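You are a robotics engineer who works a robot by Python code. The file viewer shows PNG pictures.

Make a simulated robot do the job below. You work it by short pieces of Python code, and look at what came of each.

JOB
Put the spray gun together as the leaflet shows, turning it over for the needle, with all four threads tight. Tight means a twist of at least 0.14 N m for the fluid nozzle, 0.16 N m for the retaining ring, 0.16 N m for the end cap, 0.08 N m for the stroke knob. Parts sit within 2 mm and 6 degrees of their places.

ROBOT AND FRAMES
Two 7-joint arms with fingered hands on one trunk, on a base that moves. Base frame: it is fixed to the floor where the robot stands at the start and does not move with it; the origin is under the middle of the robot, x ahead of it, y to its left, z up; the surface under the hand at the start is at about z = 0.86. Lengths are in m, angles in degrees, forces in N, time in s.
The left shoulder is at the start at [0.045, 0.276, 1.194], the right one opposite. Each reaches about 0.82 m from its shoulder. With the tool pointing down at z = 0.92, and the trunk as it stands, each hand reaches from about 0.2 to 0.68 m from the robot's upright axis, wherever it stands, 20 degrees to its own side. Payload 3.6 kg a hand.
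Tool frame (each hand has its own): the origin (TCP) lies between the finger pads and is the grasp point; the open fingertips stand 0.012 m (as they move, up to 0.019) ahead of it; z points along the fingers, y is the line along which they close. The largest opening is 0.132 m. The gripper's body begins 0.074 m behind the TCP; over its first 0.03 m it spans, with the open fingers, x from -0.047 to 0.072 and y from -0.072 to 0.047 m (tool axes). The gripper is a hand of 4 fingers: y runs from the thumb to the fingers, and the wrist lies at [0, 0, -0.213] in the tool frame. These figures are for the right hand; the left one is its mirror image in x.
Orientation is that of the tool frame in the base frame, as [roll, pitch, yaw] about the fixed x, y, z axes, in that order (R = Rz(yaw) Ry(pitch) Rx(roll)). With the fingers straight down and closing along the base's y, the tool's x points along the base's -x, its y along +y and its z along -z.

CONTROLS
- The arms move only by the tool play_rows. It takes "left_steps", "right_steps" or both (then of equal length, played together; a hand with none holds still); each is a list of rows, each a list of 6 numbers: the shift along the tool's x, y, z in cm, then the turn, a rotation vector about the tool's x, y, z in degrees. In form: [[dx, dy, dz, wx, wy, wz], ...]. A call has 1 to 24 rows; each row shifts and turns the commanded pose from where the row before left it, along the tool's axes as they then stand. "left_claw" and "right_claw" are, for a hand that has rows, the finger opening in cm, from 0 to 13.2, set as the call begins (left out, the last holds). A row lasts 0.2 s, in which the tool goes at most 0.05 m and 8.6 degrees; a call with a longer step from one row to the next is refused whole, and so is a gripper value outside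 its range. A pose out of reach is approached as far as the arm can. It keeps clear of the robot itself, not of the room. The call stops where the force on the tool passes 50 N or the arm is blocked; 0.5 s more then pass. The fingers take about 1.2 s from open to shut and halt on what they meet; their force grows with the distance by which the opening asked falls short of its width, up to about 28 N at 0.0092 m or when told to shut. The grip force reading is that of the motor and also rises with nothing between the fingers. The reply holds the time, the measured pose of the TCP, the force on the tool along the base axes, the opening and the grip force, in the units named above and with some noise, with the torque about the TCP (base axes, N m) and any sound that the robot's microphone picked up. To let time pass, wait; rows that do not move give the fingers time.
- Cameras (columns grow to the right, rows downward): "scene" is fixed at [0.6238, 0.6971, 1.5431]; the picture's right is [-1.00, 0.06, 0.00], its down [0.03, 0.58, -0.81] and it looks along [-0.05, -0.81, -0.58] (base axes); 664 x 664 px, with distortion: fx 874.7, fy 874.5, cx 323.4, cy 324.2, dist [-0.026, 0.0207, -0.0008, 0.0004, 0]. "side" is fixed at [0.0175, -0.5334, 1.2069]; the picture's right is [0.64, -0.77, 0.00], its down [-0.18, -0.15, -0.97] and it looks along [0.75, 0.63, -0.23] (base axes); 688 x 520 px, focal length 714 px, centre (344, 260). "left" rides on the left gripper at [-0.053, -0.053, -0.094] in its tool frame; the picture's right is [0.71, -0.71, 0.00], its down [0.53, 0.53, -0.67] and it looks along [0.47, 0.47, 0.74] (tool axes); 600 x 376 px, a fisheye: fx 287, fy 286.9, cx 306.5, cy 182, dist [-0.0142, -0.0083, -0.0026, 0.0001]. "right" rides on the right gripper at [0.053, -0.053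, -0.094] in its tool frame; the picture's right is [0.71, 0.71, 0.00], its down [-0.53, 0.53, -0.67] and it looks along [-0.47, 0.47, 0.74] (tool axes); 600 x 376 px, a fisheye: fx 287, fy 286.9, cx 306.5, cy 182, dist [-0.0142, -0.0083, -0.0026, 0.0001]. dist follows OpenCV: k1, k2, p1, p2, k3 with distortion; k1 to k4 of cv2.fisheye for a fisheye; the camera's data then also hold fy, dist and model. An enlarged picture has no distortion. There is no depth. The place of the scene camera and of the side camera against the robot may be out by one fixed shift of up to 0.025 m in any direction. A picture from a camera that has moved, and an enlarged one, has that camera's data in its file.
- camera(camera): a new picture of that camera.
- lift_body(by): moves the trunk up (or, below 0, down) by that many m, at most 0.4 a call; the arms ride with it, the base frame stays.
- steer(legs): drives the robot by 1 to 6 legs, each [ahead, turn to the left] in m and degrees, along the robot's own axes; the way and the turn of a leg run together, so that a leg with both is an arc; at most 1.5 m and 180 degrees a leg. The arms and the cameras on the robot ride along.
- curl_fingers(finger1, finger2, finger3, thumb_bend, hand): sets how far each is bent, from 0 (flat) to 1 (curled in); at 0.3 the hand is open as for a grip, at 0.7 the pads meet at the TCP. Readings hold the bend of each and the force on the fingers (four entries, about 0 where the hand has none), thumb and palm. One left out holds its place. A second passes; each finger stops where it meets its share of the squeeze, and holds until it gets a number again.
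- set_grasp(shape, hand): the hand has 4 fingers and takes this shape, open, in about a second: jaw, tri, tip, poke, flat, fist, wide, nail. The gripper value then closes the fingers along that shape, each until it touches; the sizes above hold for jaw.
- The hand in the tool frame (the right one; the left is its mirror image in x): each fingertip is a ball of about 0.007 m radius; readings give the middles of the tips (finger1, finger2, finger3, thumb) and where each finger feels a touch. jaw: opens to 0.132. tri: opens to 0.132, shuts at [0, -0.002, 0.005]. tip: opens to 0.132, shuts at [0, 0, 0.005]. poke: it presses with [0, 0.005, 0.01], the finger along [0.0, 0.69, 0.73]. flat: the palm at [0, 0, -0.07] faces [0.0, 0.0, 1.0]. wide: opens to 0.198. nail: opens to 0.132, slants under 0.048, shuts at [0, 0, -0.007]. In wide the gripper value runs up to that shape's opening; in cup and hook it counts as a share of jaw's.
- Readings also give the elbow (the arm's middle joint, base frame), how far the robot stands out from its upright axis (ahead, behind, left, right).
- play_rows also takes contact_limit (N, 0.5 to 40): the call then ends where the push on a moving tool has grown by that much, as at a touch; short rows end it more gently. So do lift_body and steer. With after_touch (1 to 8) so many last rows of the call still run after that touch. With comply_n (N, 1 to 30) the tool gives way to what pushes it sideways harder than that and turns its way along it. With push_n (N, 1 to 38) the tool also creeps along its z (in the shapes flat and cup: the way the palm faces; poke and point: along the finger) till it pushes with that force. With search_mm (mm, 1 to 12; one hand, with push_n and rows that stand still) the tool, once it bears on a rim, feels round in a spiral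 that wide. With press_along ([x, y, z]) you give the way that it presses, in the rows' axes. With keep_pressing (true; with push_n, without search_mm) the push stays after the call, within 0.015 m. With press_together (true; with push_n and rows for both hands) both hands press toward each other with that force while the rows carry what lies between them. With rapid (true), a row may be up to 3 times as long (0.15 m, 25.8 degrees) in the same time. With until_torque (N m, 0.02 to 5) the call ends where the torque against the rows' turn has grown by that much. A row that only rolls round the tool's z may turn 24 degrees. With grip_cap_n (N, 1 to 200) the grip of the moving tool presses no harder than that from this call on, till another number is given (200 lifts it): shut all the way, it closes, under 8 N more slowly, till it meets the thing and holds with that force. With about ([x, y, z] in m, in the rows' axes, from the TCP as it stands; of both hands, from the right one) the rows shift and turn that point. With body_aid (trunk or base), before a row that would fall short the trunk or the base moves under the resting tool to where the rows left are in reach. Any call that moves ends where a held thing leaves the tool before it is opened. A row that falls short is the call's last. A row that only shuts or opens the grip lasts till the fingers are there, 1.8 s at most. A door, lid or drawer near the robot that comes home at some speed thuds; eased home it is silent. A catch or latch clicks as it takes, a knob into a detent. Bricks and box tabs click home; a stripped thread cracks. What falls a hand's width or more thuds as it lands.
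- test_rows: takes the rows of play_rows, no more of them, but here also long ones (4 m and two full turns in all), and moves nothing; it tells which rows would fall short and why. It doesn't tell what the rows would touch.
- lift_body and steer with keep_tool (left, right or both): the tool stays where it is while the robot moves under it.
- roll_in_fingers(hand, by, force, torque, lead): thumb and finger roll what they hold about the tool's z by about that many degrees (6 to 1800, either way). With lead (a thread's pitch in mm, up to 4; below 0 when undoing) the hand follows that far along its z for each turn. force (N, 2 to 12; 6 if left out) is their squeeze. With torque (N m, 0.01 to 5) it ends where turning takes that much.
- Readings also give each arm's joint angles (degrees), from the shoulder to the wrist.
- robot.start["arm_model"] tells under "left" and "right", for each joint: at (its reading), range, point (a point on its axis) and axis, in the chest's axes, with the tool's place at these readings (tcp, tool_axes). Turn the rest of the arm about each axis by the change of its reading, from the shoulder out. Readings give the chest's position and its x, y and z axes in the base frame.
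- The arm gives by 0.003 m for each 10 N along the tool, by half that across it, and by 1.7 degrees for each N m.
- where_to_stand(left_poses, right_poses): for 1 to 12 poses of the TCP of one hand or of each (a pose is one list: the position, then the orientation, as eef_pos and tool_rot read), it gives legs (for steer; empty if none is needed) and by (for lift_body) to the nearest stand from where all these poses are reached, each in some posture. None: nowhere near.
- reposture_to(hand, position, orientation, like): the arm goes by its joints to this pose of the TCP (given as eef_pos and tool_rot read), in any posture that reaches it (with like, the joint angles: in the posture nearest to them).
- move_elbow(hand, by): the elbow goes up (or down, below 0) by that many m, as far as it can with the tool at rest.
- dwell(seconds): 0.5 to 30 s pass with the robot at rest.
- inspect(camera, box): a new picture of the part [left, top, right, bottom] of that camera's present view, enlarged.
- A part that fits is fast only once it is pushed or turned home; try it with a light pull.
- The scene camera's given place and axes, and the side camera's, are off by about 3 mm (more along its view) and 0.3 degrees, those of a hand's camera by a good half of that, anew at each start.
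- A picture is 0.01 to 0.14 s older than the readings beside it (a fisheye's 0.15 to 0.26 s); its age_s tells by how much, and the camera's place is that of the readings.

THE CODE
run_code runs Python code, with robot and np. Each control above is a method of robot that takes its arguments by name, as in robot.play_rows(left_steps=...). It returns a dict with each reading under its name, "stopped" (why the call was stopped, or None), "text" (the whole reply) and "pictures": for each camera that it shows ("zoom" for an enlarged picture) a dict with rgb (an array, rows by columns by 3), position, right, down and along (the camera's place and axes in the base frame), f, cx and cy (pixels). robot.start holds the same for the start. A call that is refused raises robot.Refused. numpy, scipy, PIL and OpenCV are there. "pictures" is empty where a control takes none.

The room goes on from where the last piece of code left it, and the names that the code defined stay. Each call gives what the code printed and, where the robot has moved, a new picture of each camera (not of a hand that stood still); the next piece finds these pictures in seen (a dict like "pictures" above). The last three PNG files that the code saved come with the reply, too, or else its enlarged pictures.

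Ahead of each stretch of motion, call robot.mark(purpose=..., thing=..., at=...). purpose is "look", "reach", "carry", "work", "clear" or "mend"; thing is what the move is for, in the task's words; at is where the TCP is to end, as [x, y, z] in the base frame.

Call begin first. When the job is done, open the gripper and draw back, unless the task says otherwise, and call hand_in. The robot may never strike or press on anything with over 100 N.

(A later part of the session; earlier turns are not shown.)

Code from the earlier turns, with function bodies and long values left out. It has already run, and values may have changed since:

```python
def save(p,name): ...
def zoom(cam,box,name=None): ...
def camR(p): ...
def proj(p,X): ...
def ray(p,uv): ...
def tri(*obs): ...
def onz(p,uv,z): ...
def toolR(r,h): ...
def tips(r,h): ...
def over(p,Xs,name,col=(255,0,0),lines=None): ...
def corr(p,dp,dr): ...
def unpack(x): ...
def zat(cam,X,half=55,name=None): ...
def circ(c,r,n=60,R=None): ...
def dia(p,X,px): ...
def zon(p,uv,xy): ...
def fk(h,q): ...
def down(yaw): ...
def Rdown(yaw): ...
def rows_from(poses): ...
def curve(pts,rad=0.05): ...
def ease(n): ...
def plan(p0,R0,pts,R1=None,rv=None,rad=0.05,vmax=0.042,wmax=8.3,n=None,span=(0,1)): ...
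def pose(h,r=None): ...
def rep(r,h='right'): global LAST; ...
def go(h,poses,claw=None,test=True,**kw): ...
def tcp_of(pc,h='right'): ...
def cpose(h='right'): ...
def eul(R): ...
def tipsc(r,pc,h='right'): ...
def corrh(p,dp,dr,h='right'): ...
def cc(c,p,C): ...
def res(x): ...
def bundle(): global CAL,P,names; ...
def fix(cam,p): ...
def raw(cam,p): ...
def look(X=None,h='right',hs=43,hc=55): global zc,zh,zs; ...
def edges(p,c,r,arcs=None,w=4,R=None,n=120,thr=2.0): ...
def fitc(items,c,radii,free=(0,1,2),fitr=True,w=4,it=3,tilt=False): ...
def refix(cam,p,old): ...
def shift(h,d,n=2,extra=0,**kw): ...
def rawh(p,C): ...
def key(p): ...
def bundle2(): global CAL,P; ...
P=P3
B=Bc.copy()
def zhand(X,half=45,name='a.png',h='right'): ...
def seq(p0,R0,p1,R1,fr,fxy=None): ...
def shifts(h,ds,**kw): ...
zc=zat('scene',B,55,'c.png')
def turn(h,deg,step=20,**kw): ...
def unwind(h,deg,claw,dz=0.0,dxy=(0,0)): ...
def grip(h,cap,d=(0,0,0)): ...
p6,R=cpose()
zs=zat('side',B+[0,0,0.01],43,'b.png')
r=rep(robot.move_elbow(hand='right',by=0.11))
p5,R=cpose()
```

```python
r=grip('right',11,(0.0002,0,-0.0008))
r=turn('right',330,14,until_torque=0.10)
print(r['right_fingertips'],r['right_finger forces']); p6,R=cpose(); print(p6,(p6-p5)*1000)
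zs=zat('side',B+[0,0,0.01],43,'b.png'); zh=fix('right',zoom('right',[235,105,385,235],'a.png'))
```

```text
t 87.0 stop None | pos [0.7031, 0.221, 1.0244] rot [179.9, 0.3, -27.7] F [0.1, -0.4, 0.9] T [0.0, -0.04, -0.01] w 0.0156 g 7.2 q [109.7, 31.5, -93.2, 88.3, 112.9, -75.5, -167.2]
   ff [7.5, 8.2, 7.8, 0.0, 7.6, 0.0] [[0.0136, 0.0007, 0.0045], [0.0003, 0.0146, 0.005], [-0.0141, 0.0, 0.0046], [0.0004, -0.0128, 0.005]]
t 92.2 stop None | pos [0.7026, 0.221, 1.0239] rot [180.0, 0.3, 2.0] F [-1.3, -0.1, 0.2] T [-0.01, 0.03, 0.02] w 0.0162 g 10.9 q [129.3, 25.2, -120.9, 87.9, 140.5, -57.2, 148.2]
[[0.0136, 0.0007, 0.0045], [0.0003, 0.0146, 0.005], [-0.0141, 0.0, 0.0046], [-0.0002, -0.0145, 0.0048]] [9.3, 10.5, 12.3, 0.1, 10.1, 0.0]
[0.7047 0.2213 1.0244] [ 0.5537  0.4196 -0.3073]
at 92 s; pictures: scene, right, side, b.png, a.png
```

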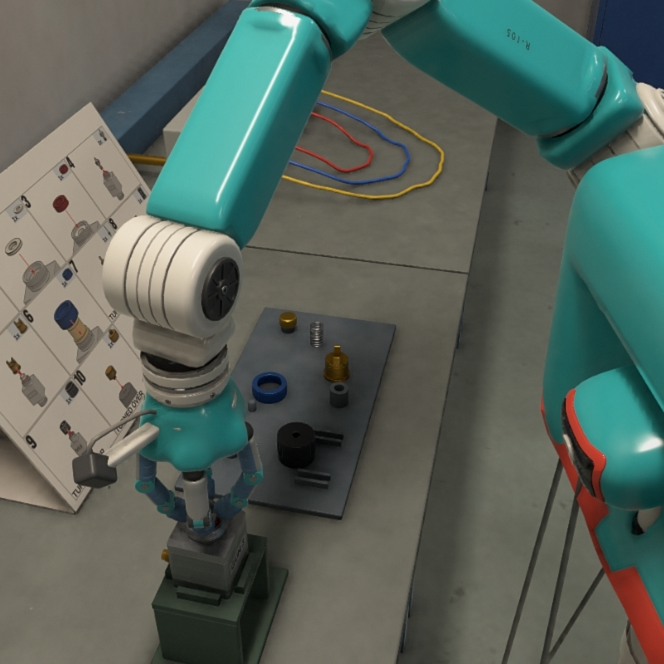

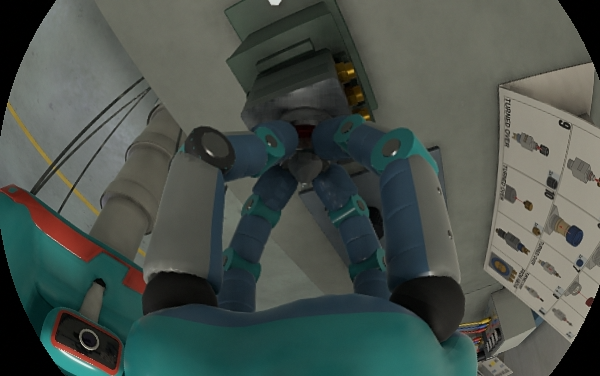

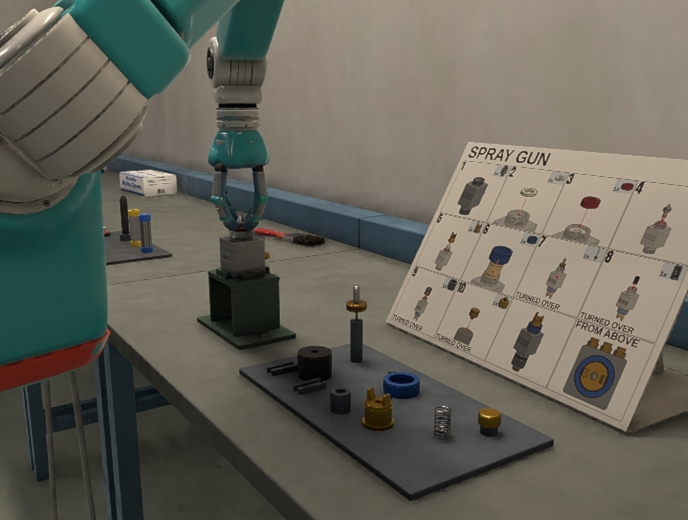

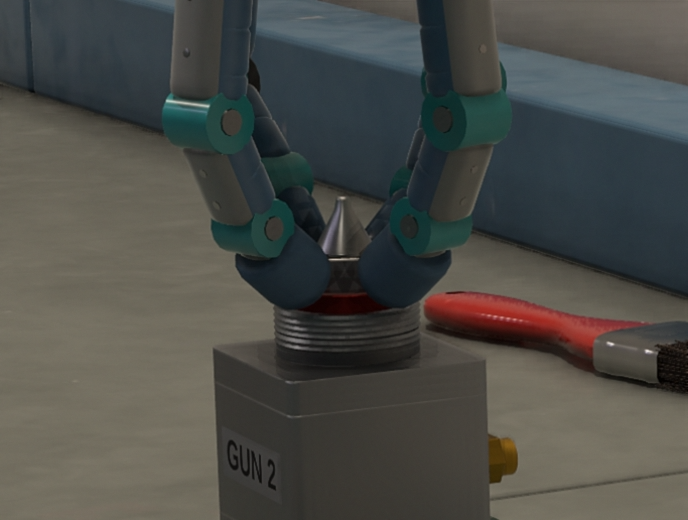

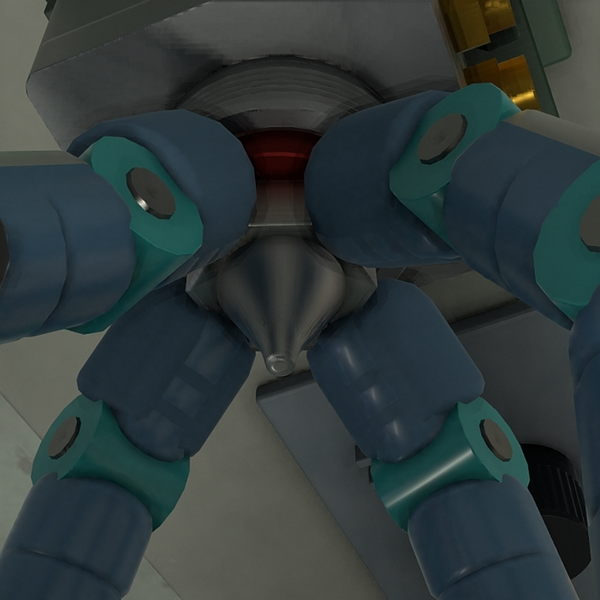

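```python
print('tip above rim',(zon(zs,(342,198),B)-B[2])*1000)
r=unwind('right',180,3.0)
r=grip('right',12)
r=turn('right',144,6,until_torque=0.13)
print(r['right_fingertips'],r['right_finger forces']); p6,R=cpose(); print(p6,r['right_elbow'])
zs=zat('side',B+[0,0,0.01],43,'b.png'); zh=fix('right',zoom('right',[235,105,385,235],'a.png'))
```

```text
tip above rim 24.70901867014197
t 95.7 stop None | pos [0.7032, 0.2209, 1.0244] rot [179.9, 0.1, -177.8] F [0.0, -0.2, 0.2] T [0.01, 0.02, -0.04] w 0.0297 g 0.1 q [109.0, 31.7, -91.9, 88.6, 111.6, -76.3, -16.4]
t 96.8 stop None | pos [0.7033, 0.221, 1.024] rot [179.9, 0.1, -178.1] F [0.0, 0.7, 0.0] T [0.01, 0.03, -0.01] w 0.0154 g 11.8 q [109.0, 31.7, -92.0, 88.6, 111.7, -76.2, -16.2]
   ff [7.5, 9.4, 8.1, 0.1, 8.9, 0.1] [[0.0154, -0.0002, 0.0046], [-0.0003, 0.0134, 0.0053], [-0.013, 0.0008, 0.0057], [-0.0002, -0.0149, 0.0051]]
t 102.7 stop None | pos [0.7006, 0.2199, 1.0278] rot [-179.5, 0.0, 38.6] F [-1.2, -2.6, 3.9] T [0.03, 0.05, 0.14] w 0.0155 g 12.1 q [124.9, 28.2, -114.0, 88.3, 132.6, -61.1, 116.4]
[[0.0117, 0.0006, 0.0041], [0.0002, 0.0116, 0.0046], [-0.011, -0.0005, 0.0035], [0.0002, -0.0109, 0.0025]] [7.5, 10.0, 8.2, 0.0, 18.1, 0.0]
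[0.7039 0.2209 1.0267] [0.5731, -0.0119, 1.361]
at 103 s; pictures: scene, right, side, b.png, a.png
```

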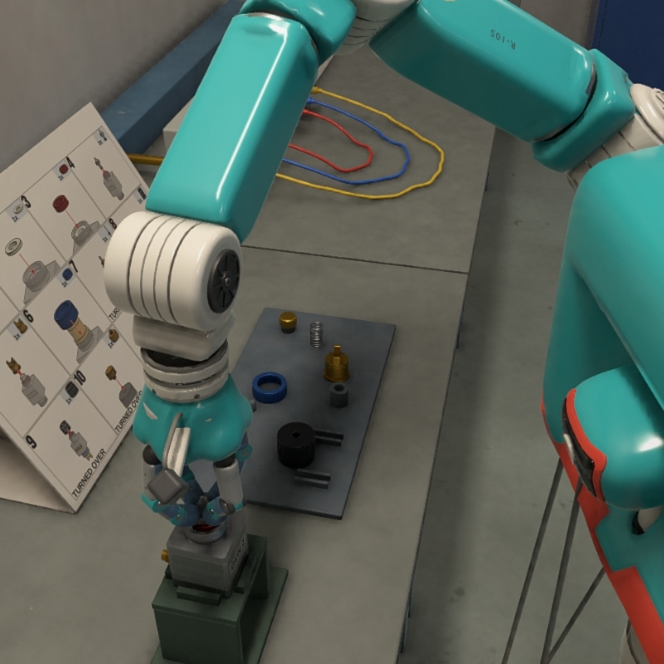

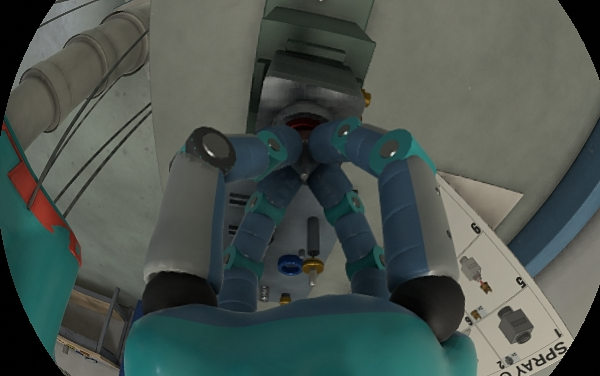

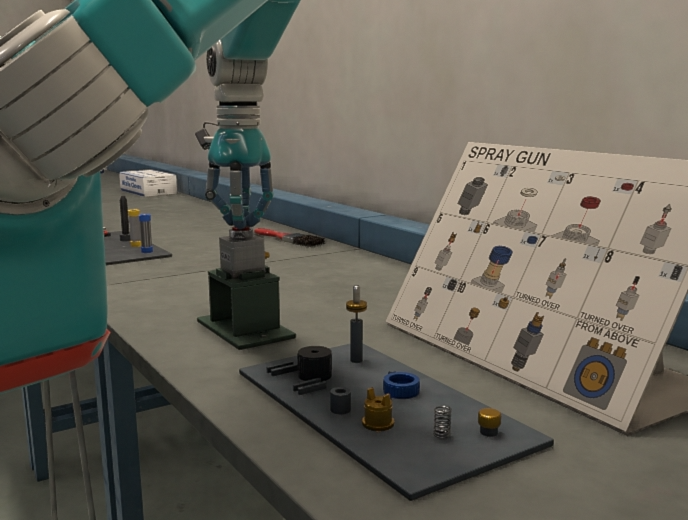

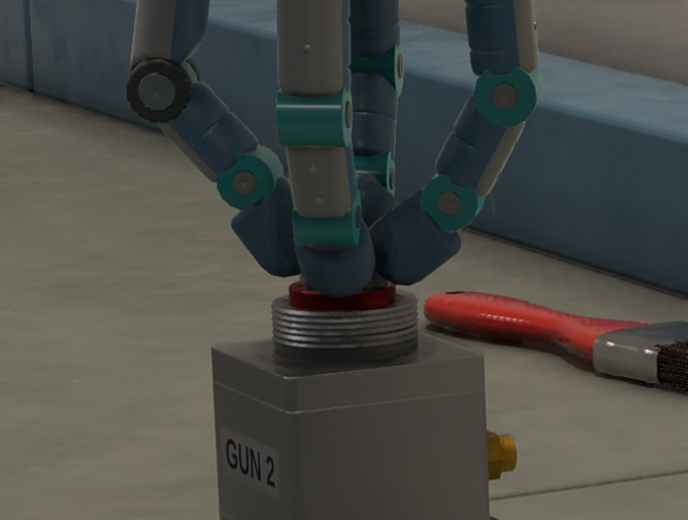

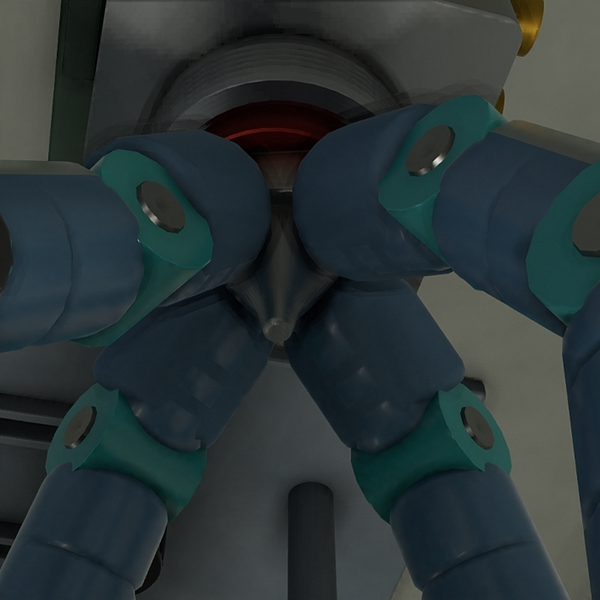

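```python
robot.mark(purpose='work',thing='fluid nozzle',at=[B[0],B[1],1.024])
r=rep(robot.play_rows(right_steps=[[0]*6,[0]*6,[0,0,0.03,0,0,-15],[0,0,0.05,0,0,-15]],right_claw=3.0))
p5,R=cpose(); print(p5,eul(R)); look(B+[0,0,0.01]); print(r['right_finger forces'])
```

```text
t 105.3 stop None | pos [0.7019, 0.2197, 1.0242] rot [-179.9, -0.2, 68.4] F [-0.5, 0.6, -0.2] T [0.0, 0.03, 0.03] w 0.0292 g 0.0 q [121.0, 29.5, -108.8, 88.5, 126.5, -64.3, 90.3]
[0.7034 0.2223 1.0243] [-179.8726   -0.1672   68.4093]
[0.1, 0.0, 0.0, 0.1, 0.0, 0.0]
at 105 s; pictures: scene, right, side, a.png, b.png, c.png
```

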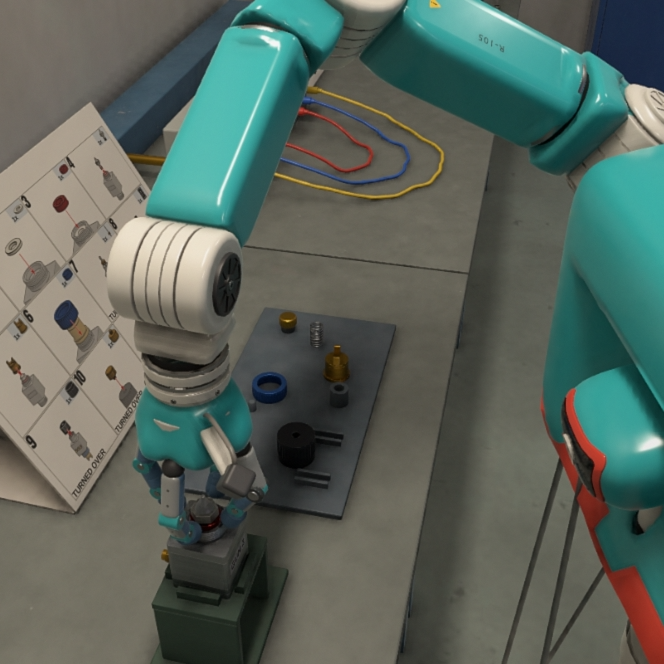

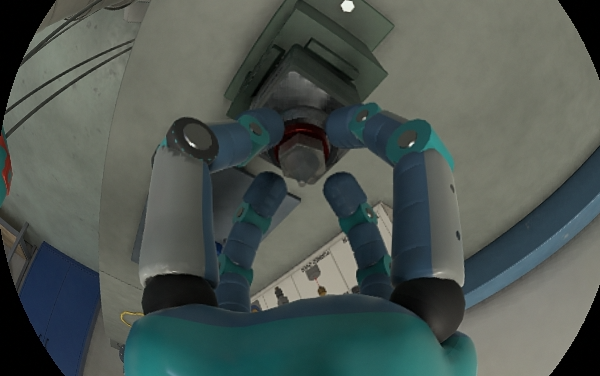

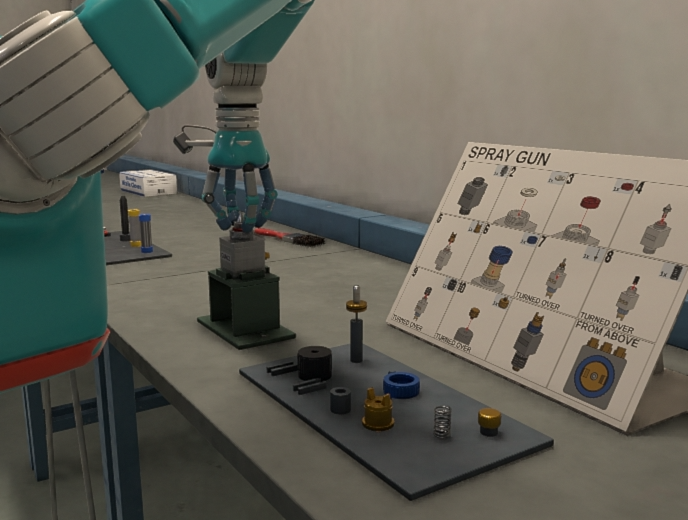

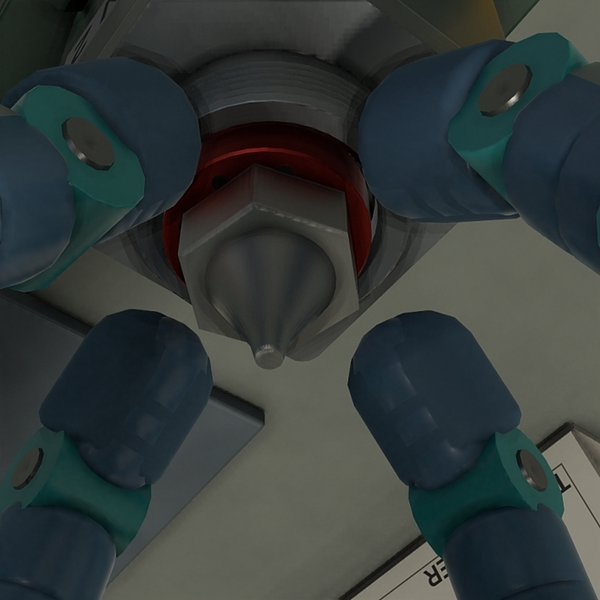

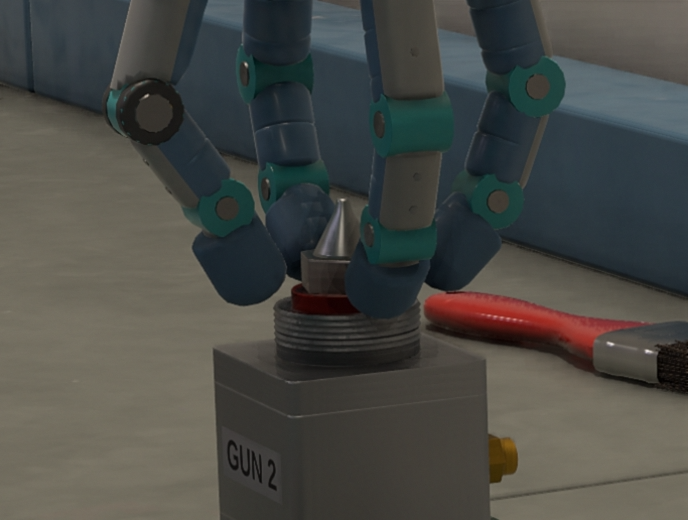

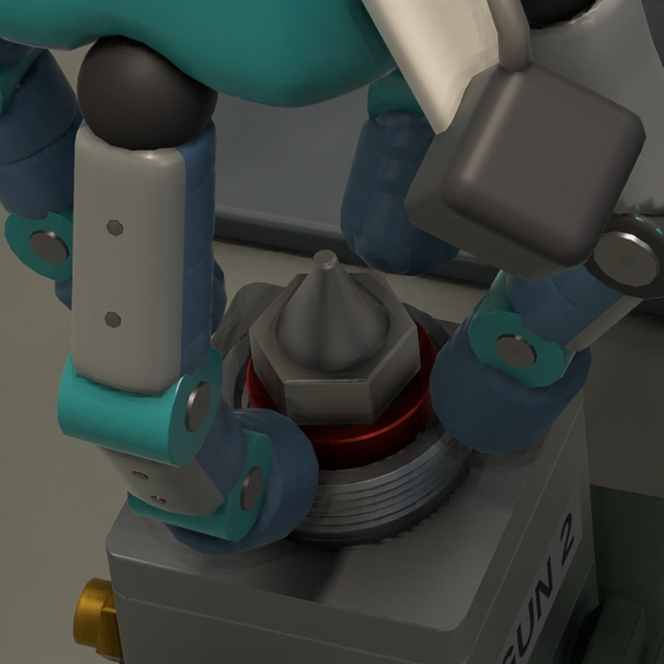

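```python
def hexang(p,uvs,z):
    cs=np.array([onz(p,uv,z) for uv in uvs]); c=cs.mean(0); a=np.arctan2(cs[:,1]-c[1],cs[:,0]-c[0]); return c,np.degrees(np.angle(np.exp(6j*a).mean()))/6%60
zt=B[2]+0.0116
c,a=hexang(zh,[(252,203),(349,232),(357,305),(288,357),(198,328),(180,255)],zt); print(c,a,R.T@(c-p5))
print(hexang(zc,[(285,381),(371,380),(419,326),(385,275),(300,274),(250,328)],zt))
yaw=eul(R)[2]-180; flat=a-30; err=((yaw-(flat+15))+15)%30-15; print('yaw err',err)
d=R.T@(c-p5)
r=rep(robot.play_rows(right_steps=[[d[0]*100,d[1]*100,0.03,0,0,float(err)],[0]*6],right_claw=0,grip_cap_n=18)); print(r['right_finger forces'],r['right_fingertips'])
r=turn('right',48,4,until_torque=0.20,push_n=4)
print(r['right_fingertips'],r['right_finger forces'],r.get('right_touch')); p6,R=cpose(); print(p6)
zs=zat('side',B+[0,0,0.01],43,'b.png'); zh=fix('right',zoom('right',[235,105,385,235],'a.png'))
```

```text
[0.7029 0.2199 1.0203] 3.279842712504326 [-0.0024  0.0004  0.0041]
(array([0.7029, 0.221 , 1.0203]), np.float64(56.798332333984625))
yaw err -9.870553413558468
Traceback (most recent call last):
  File "code52", line 9, in <module>
    r=rep(robot.play_rows(right_steps=[[d[0]*100,d[1]*100,0.03,0,0,float(err)],[0]*6],right_claw=0,grip_cap_n=18)); print(r['right_finger forces'],r['right_fingertips'])
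          ~~~~~~~~~~~~~~~^^^^^^^^^^^^^^^^^^^^^^^^^^^^^^^^^^^^^^^^^^^^^^^^^^^^^^^^^^^^^^^^^^^^^^^^^^^^^^^^^^^^^^^^
Refused: row 1 steps farther than a row can; nothing moved
at 105 s; pictures: scene, side
```

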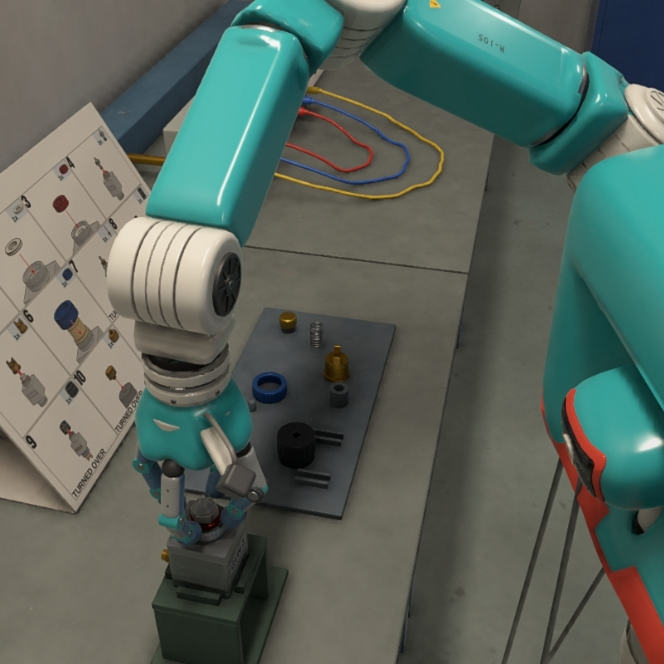

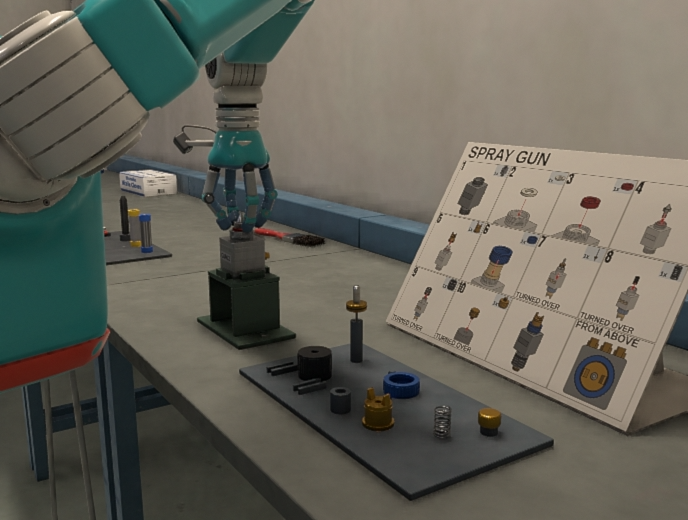

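```python
r=rep(robot.play_rows(right_steps=[[-0.135,-0.04,0.03,0,0,-6.5],[0]*6],right_claw=0,grip_cap_n=18)); print(r['right_finger forces'],r['right_fingertips'])
r=turn('right',48,4,until_torque=0.20,push_n=4)
print(r['right_fingertips'],r['right_finger forces'],r.get('right_touch')); p6,R=cpose(); print(p6)
zs=zat('side',B+[0,0,0.01],43,'b.png'); zh=fix('right',zoom('right',[235,105,385,235],'a.png'))
```

```text
t 106.2 stop None | pos [0.7016, 0.2181, 1.0238] rot [-180.0, -0.1, 74.6] F [-0.4, -0.2, -0.6] T [-0.01, 0.01, -0.04] w 0.013 g 9.5 q [120.1, 30.0, -107.5, 88.9, 125.3, -65.1, 84.9]
[0.9, 1.5, 1.5, 0.1, 1.3, 0.0] [[0.0172, -0.0003, 0.0062], [0.0003, 0.0162, 0.0074], [-0.0153, 0.0, 0.0063], [0.0003, -0.0155, 0.0061]]
t 110.6 stop stopped in row 12 (right hand): the torque grew by the amount asked; the commanded pose is now the measured one | pos [0.7021, 0.2205, 1.0289] rot [-179.3, -0.3, 33.9] F [-0.2, -0.5, 2.1] T [-0.01, -0.04, -0.01] w 0.0132 g 17.8 q [123.8, 29.1, -112.0, 88.9, 130.6, -61.9, 122.7]
[[0.0109, -0.0006, 0.0053], [-0.0003, 0.0119, 0.0051], [-0.0124, -0.0004, 0.0053], [-0.0005, -0.0083, 0.0023]] [14.4, 20.3, 12.8, 0.0, 18.2, 0.0] [[0.0114, 0.0028, 0.0122], [0.003, 0.011, 0.0103], [-0.0099, 0.0014, 0.0124], [-0.0027, -0.0079, 0.0097]]
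[0.7022 0.2207 1.0285]
at 111 s; pictures: scene, right, side, b.png, a.png
```

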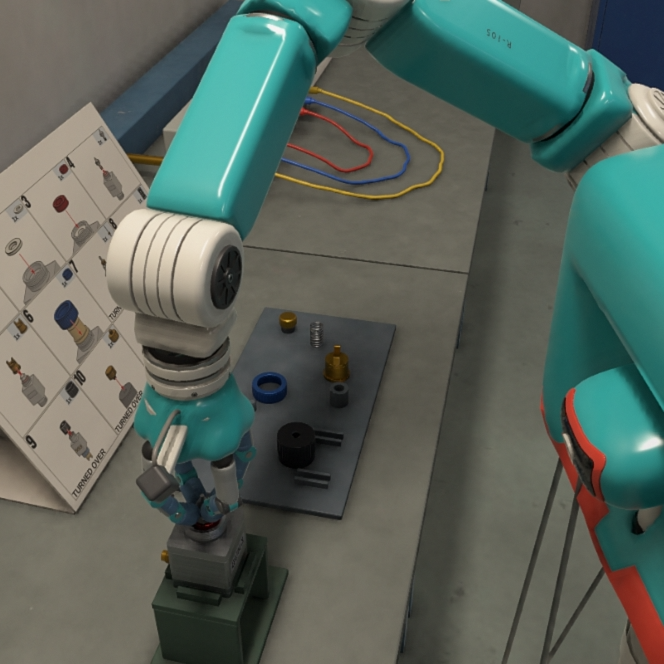

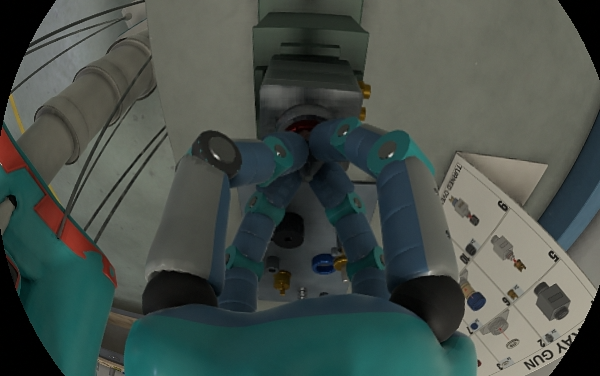

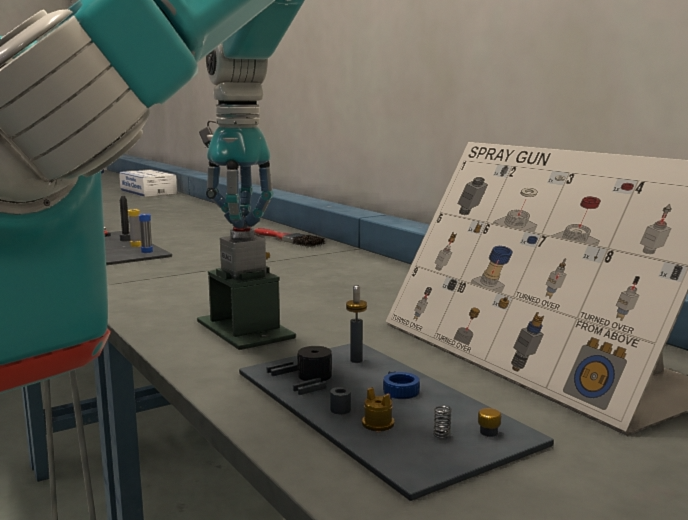

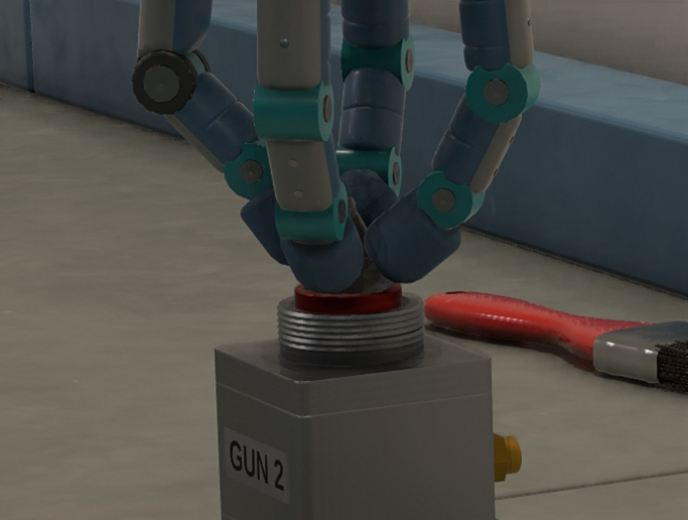

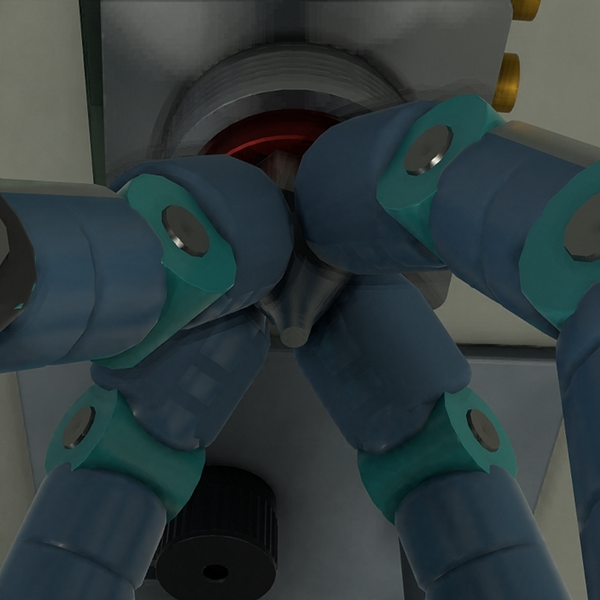

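```python
r=rep(robot.play_rows(right_steps=[[0]*6],right_claw=3.2)); print([l for l in r['text'].split('\n') if not ':' in l or 'sound' in l])
p5,R=cpose(); print(p5,eul(R)); look(B+[0,0,0.01])
```

```text
t 111.7 stop None | pos [0.7006, 0.2209, 1.0282] rot [-179.4, -0.1, 33.7] F [-0.3, 0.1, 0.9] T [-0.01, 0.02, -0.01] w 0.0316 g 0.1 q [123.8, 29.0, -112.1, 88.9, 130.5, -61.9, 122.9]
[]
[0.7008 0.2218 1.0273] [-179.397    -0.2145   33.6664]
at 112 s; pictures: scene, right, side, a.png, b.png, c.png
```

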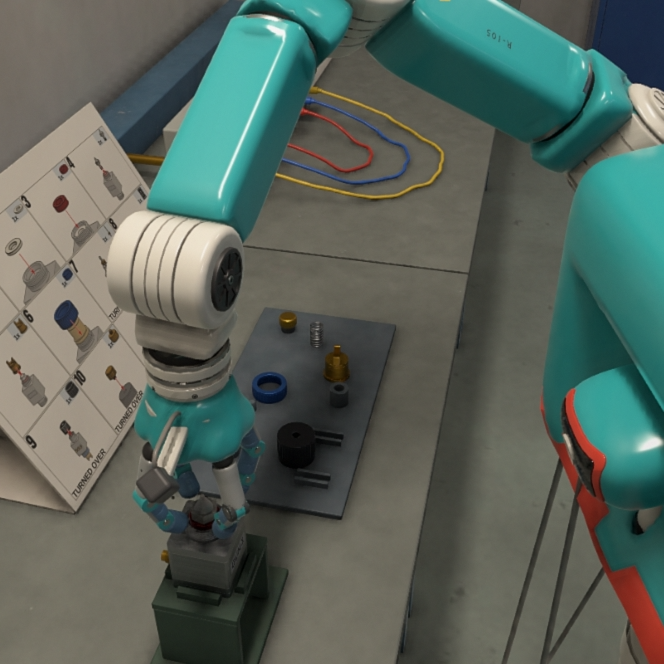

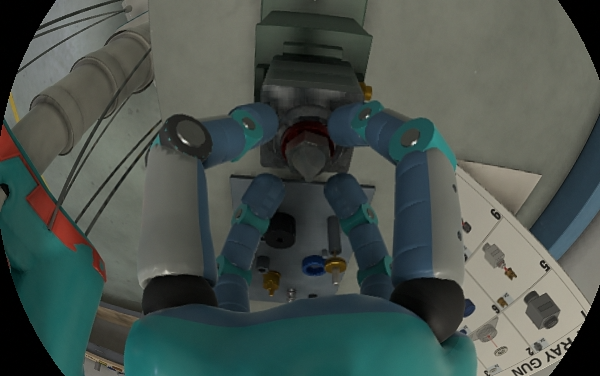

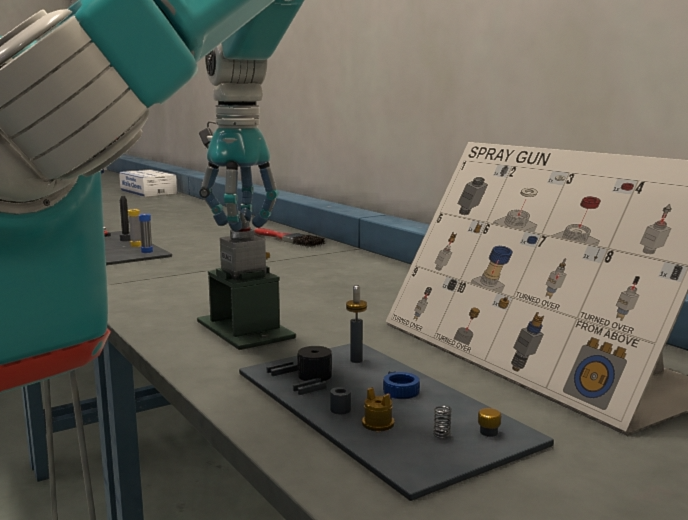

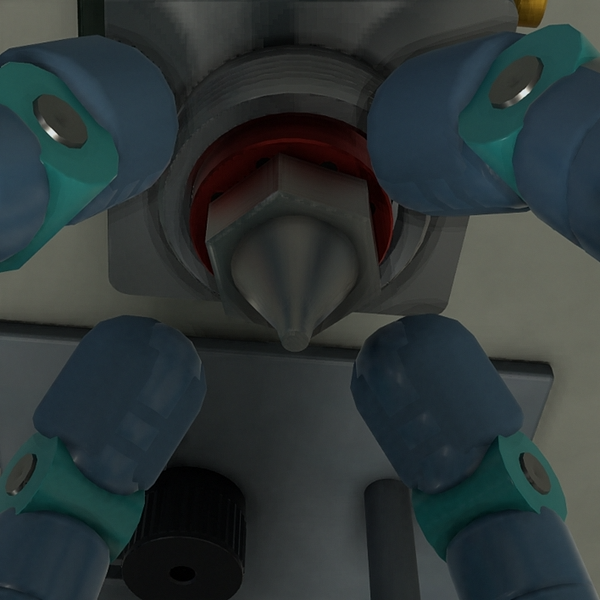

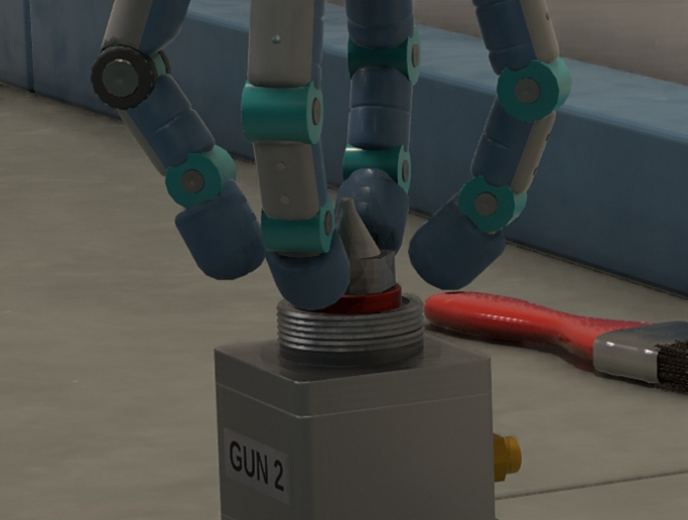

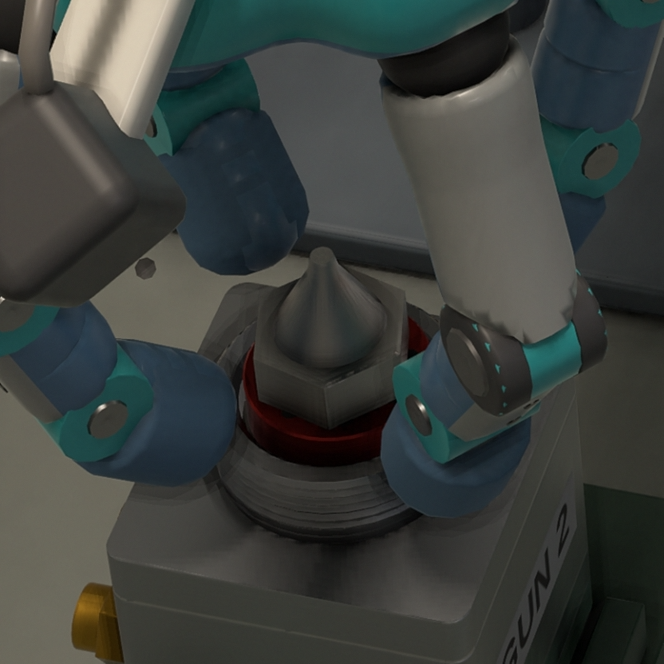

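```python
c,a=hexang(zh,[(280,190),(370,215),(381,283),(305,333),(222,308),(208,240)],zt); print(c,a,R.T@(c-p5))
c2,a2=hexang(zc,[(327,387),(403,352),(406,290),(334,262),(262,297),(254,357)],zt); print(c2,a2)
am=(a+a2)/2; yaw=eul(R)[2]-180; err=((yaw-(am-30+15))+15)%30-15; print('yaw err',err, eul(R))
d=R.T@(c-p5)-[-0.0009,0.0006,0]; print(d)
```

```text
[0.7017 0.2201 1.0203] 28.74883071047695 [-0.0002  0.002   0.0071]
[0.7035 0.2205 1.0203] 29.597086147337127
yaw err -10.5065747625207 [-179.397    -0.2145   33.6664]
[0.0007 0.0014 0.0071]
at 112 s; pictures: none, as the robot has not moved
```

```python
tgt=p5+R@[d[0],d[1],0]; tgt[2]=p5[2]-0.0038
r=go('right',seq(p5,R,tgt,Rdown(-136),[0.3,0.7,1.0],[0.4,0.8,1.0]))
r=grip('right',14)
r=rep(robot.play_rows(right_steps=[[0]*6]*3)); print(r['right_finger forces'],r['right_fingertips'])
T0=r['right_wrist_torque'][2]
for i in range(3):
    r=rep(robot.play_rows(right_steps=[[0,0,0.015,0,0,3]]*3+[[0]*6]*2)); print('   ',r['right_finger forces'],r['right_fingertips'],r.get('right_touch'))
    if r['right_wrist_torque'][2]>0.19: break
zs=zat('side',B+[0,0,0.01],43,'b.png'); zh=fix('right',zoom('right',[235,105,385,235],'a.png'))
```

```text
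t 112.8 stop None | pos [0.702, 0.22, 1.0242] rot [-180.0, 0.1, 44.2] F [-1.0, 0.1, 0.0] T [-0.03, 0.0, 0.0] w 0.0317 g 0.1 q [122.0, 29.1, -110.2, 88.6, 127.9, -63.4, 113.8]
t 114.3 stop None | pos [0.702, 0.22, 1.0243] rot [-179.9, 0.0, 44.2] F [0.1, 0.2, -0.6] T [-0.02, -0.01, 0.0] w 0.0158 g 14.3 q [122.0, 29.1, -110.2, 88.6, 127.9, -63.4, 113.8]
   ff [13.0, 12.7, 14.0, 0.1, 13.5, 0.0] [[0.0144, 0.0002, 0.0049], [0.0001, 0.0142, 0.0049], [-0.0139, -0.0005, 0.0056], [-0.0002, -0.0129, 0.0048]]
t 115.0 stop None | pos [0.702, 0.22, 1.0244] rot [-179.9, 0.0, 44.2] F [-0.6, -0.9, 0.3] T [-0.04, -0.02, -0.02] w 0.0158 g 13.7 q [122.0, 29.1, -110.2, 88.6, 127.9, -63.4, 113.8]
[12.8, 12.7, 13.8, 0.0, 13.5, 0.0] [[0.0129, 0.0003, 0.0048], [0.0001, 0.0142, 0.0049], [-0.0139, -0.0005, 0.0056], [-0.0002, -0.0129, 0.0048]]
t 116.1 stop None | pos [0.7013, 0.2201, 1.0264] rot [-179.7, 0.2, 35.7] F [-2.5, 0.4, 4.9] T [0.06, 0.08, 0.21] w 0.0157 g 14.2 q [123.8, 28.5, -112.1, 88.2, 130.7, -62.5, 120.7]
    [12.2, 11.2, 11.2, 0.0, 19.5, 0.0] [[0.0113, 0.0003, 0.0041], [0.0005, 0.0134, 0.0034], [-0.0118, 0.0, 0.0043], [-0.0003, -0.0073, 0.0022]] [[0.0111, 0.0032, 0.0109], [0.0024, 0.0118, 0.0103], [-0.011, 0.0002, 0.01], [-0.0013, -0.0091, 0.0073]]
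at 116 s; pictures: scene, right, side, b.png, a.png
```

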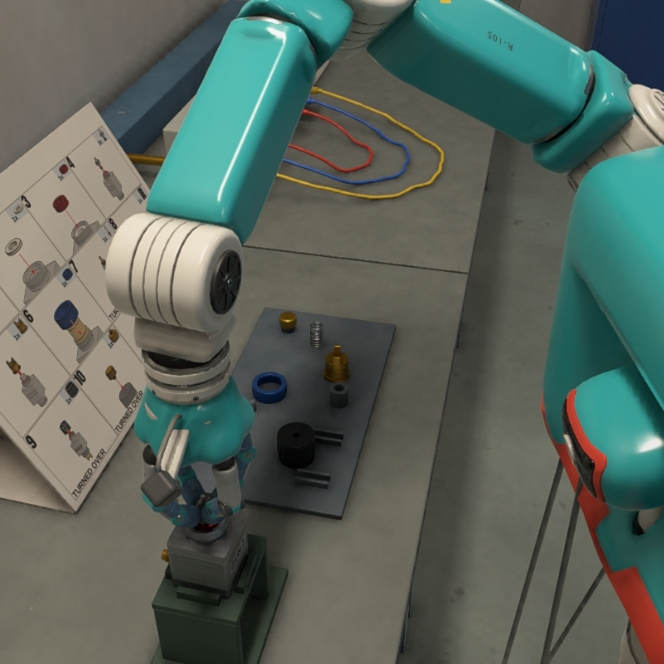

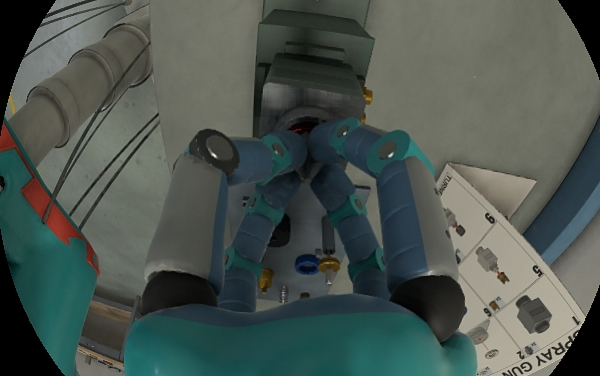

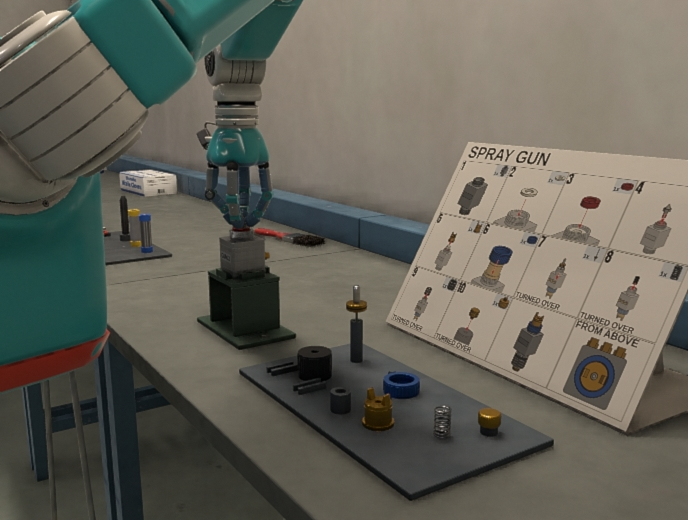

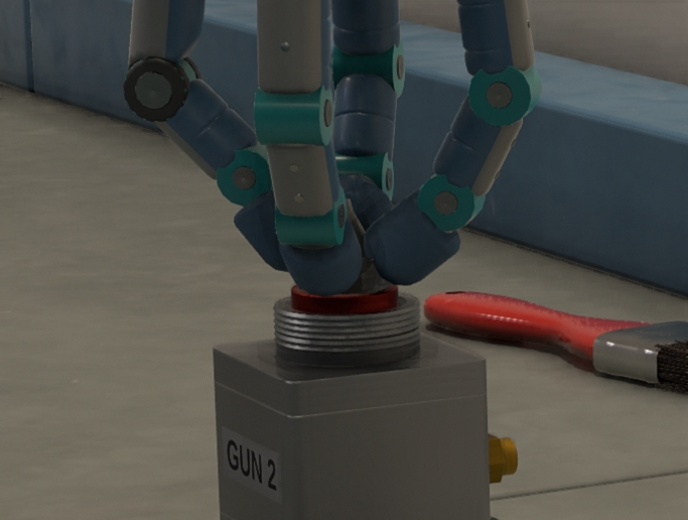

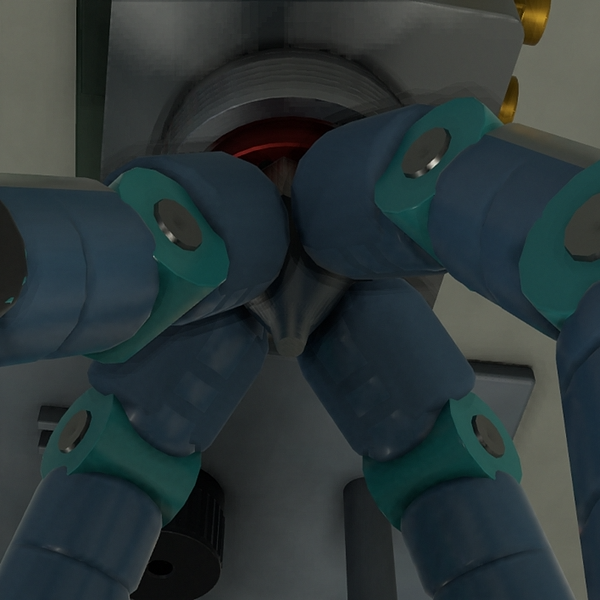

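```python
robot.mark(purpose='clear',thing='fluid nozzle',at=[B[0],B[1],1.035])
r=shifts('right',[[0,0,0],[0,0,0],[0,0,0.002],[0,0,0.006]],right_claw=4.2)
tgt=np.r_[P['aircaptop'][:2],0.94]
robot.mark(purpose='reach',thing='air cap',at=list(tgt))
p,R=cpose()
r=go('right',plan(p,R,[p+[0,0,0.045],[0.60,0.0,1.04],[tgt[0],tgt[1],0.99],tgt],R1=Rdown(-45),rad=0.05,span=(0.1,0.92)))
p,R=cpose(); print(p,eul(R),r['right_elbow'])
zh=zhand(P['aircaptop'],42); zs=zat('side',B,43,'b.png'); zc=zat('scene',B-[0,0,0.01],55,'c.png')
```

```text
t 118.8 stop None | pos [0.7027, 0.2203, 1.0313] rot [-179.8, -0.1, 35.3] F [0.2, -0.8, 0.0] T [-0.01, -0.03, -0.01] w 0.0412 g 0.2 q [124.1, 29.0, -111.9, 88.3, 130.6, -62.9, 121.0]
t 122.5 stop None | pos [0.5685, -0.127, 0.9405] rot [-179.8, -0.1, 134.6] F [0.8, 0.2, -0.7] T [0.0, 0.02, -0.02] w 0.0413 g 0.0 q [107.9, 95.6, -124.6, 136.6, 88.9, -60.9, 12.1]
[ 0.5702 -0.1251  0.9408] [-179.8473   -0.0066  134.744 ] [0.4078, -0.3212, 1.294]
at 123 s; pictures: scene, right, side, a.png, b.png, c.png
```

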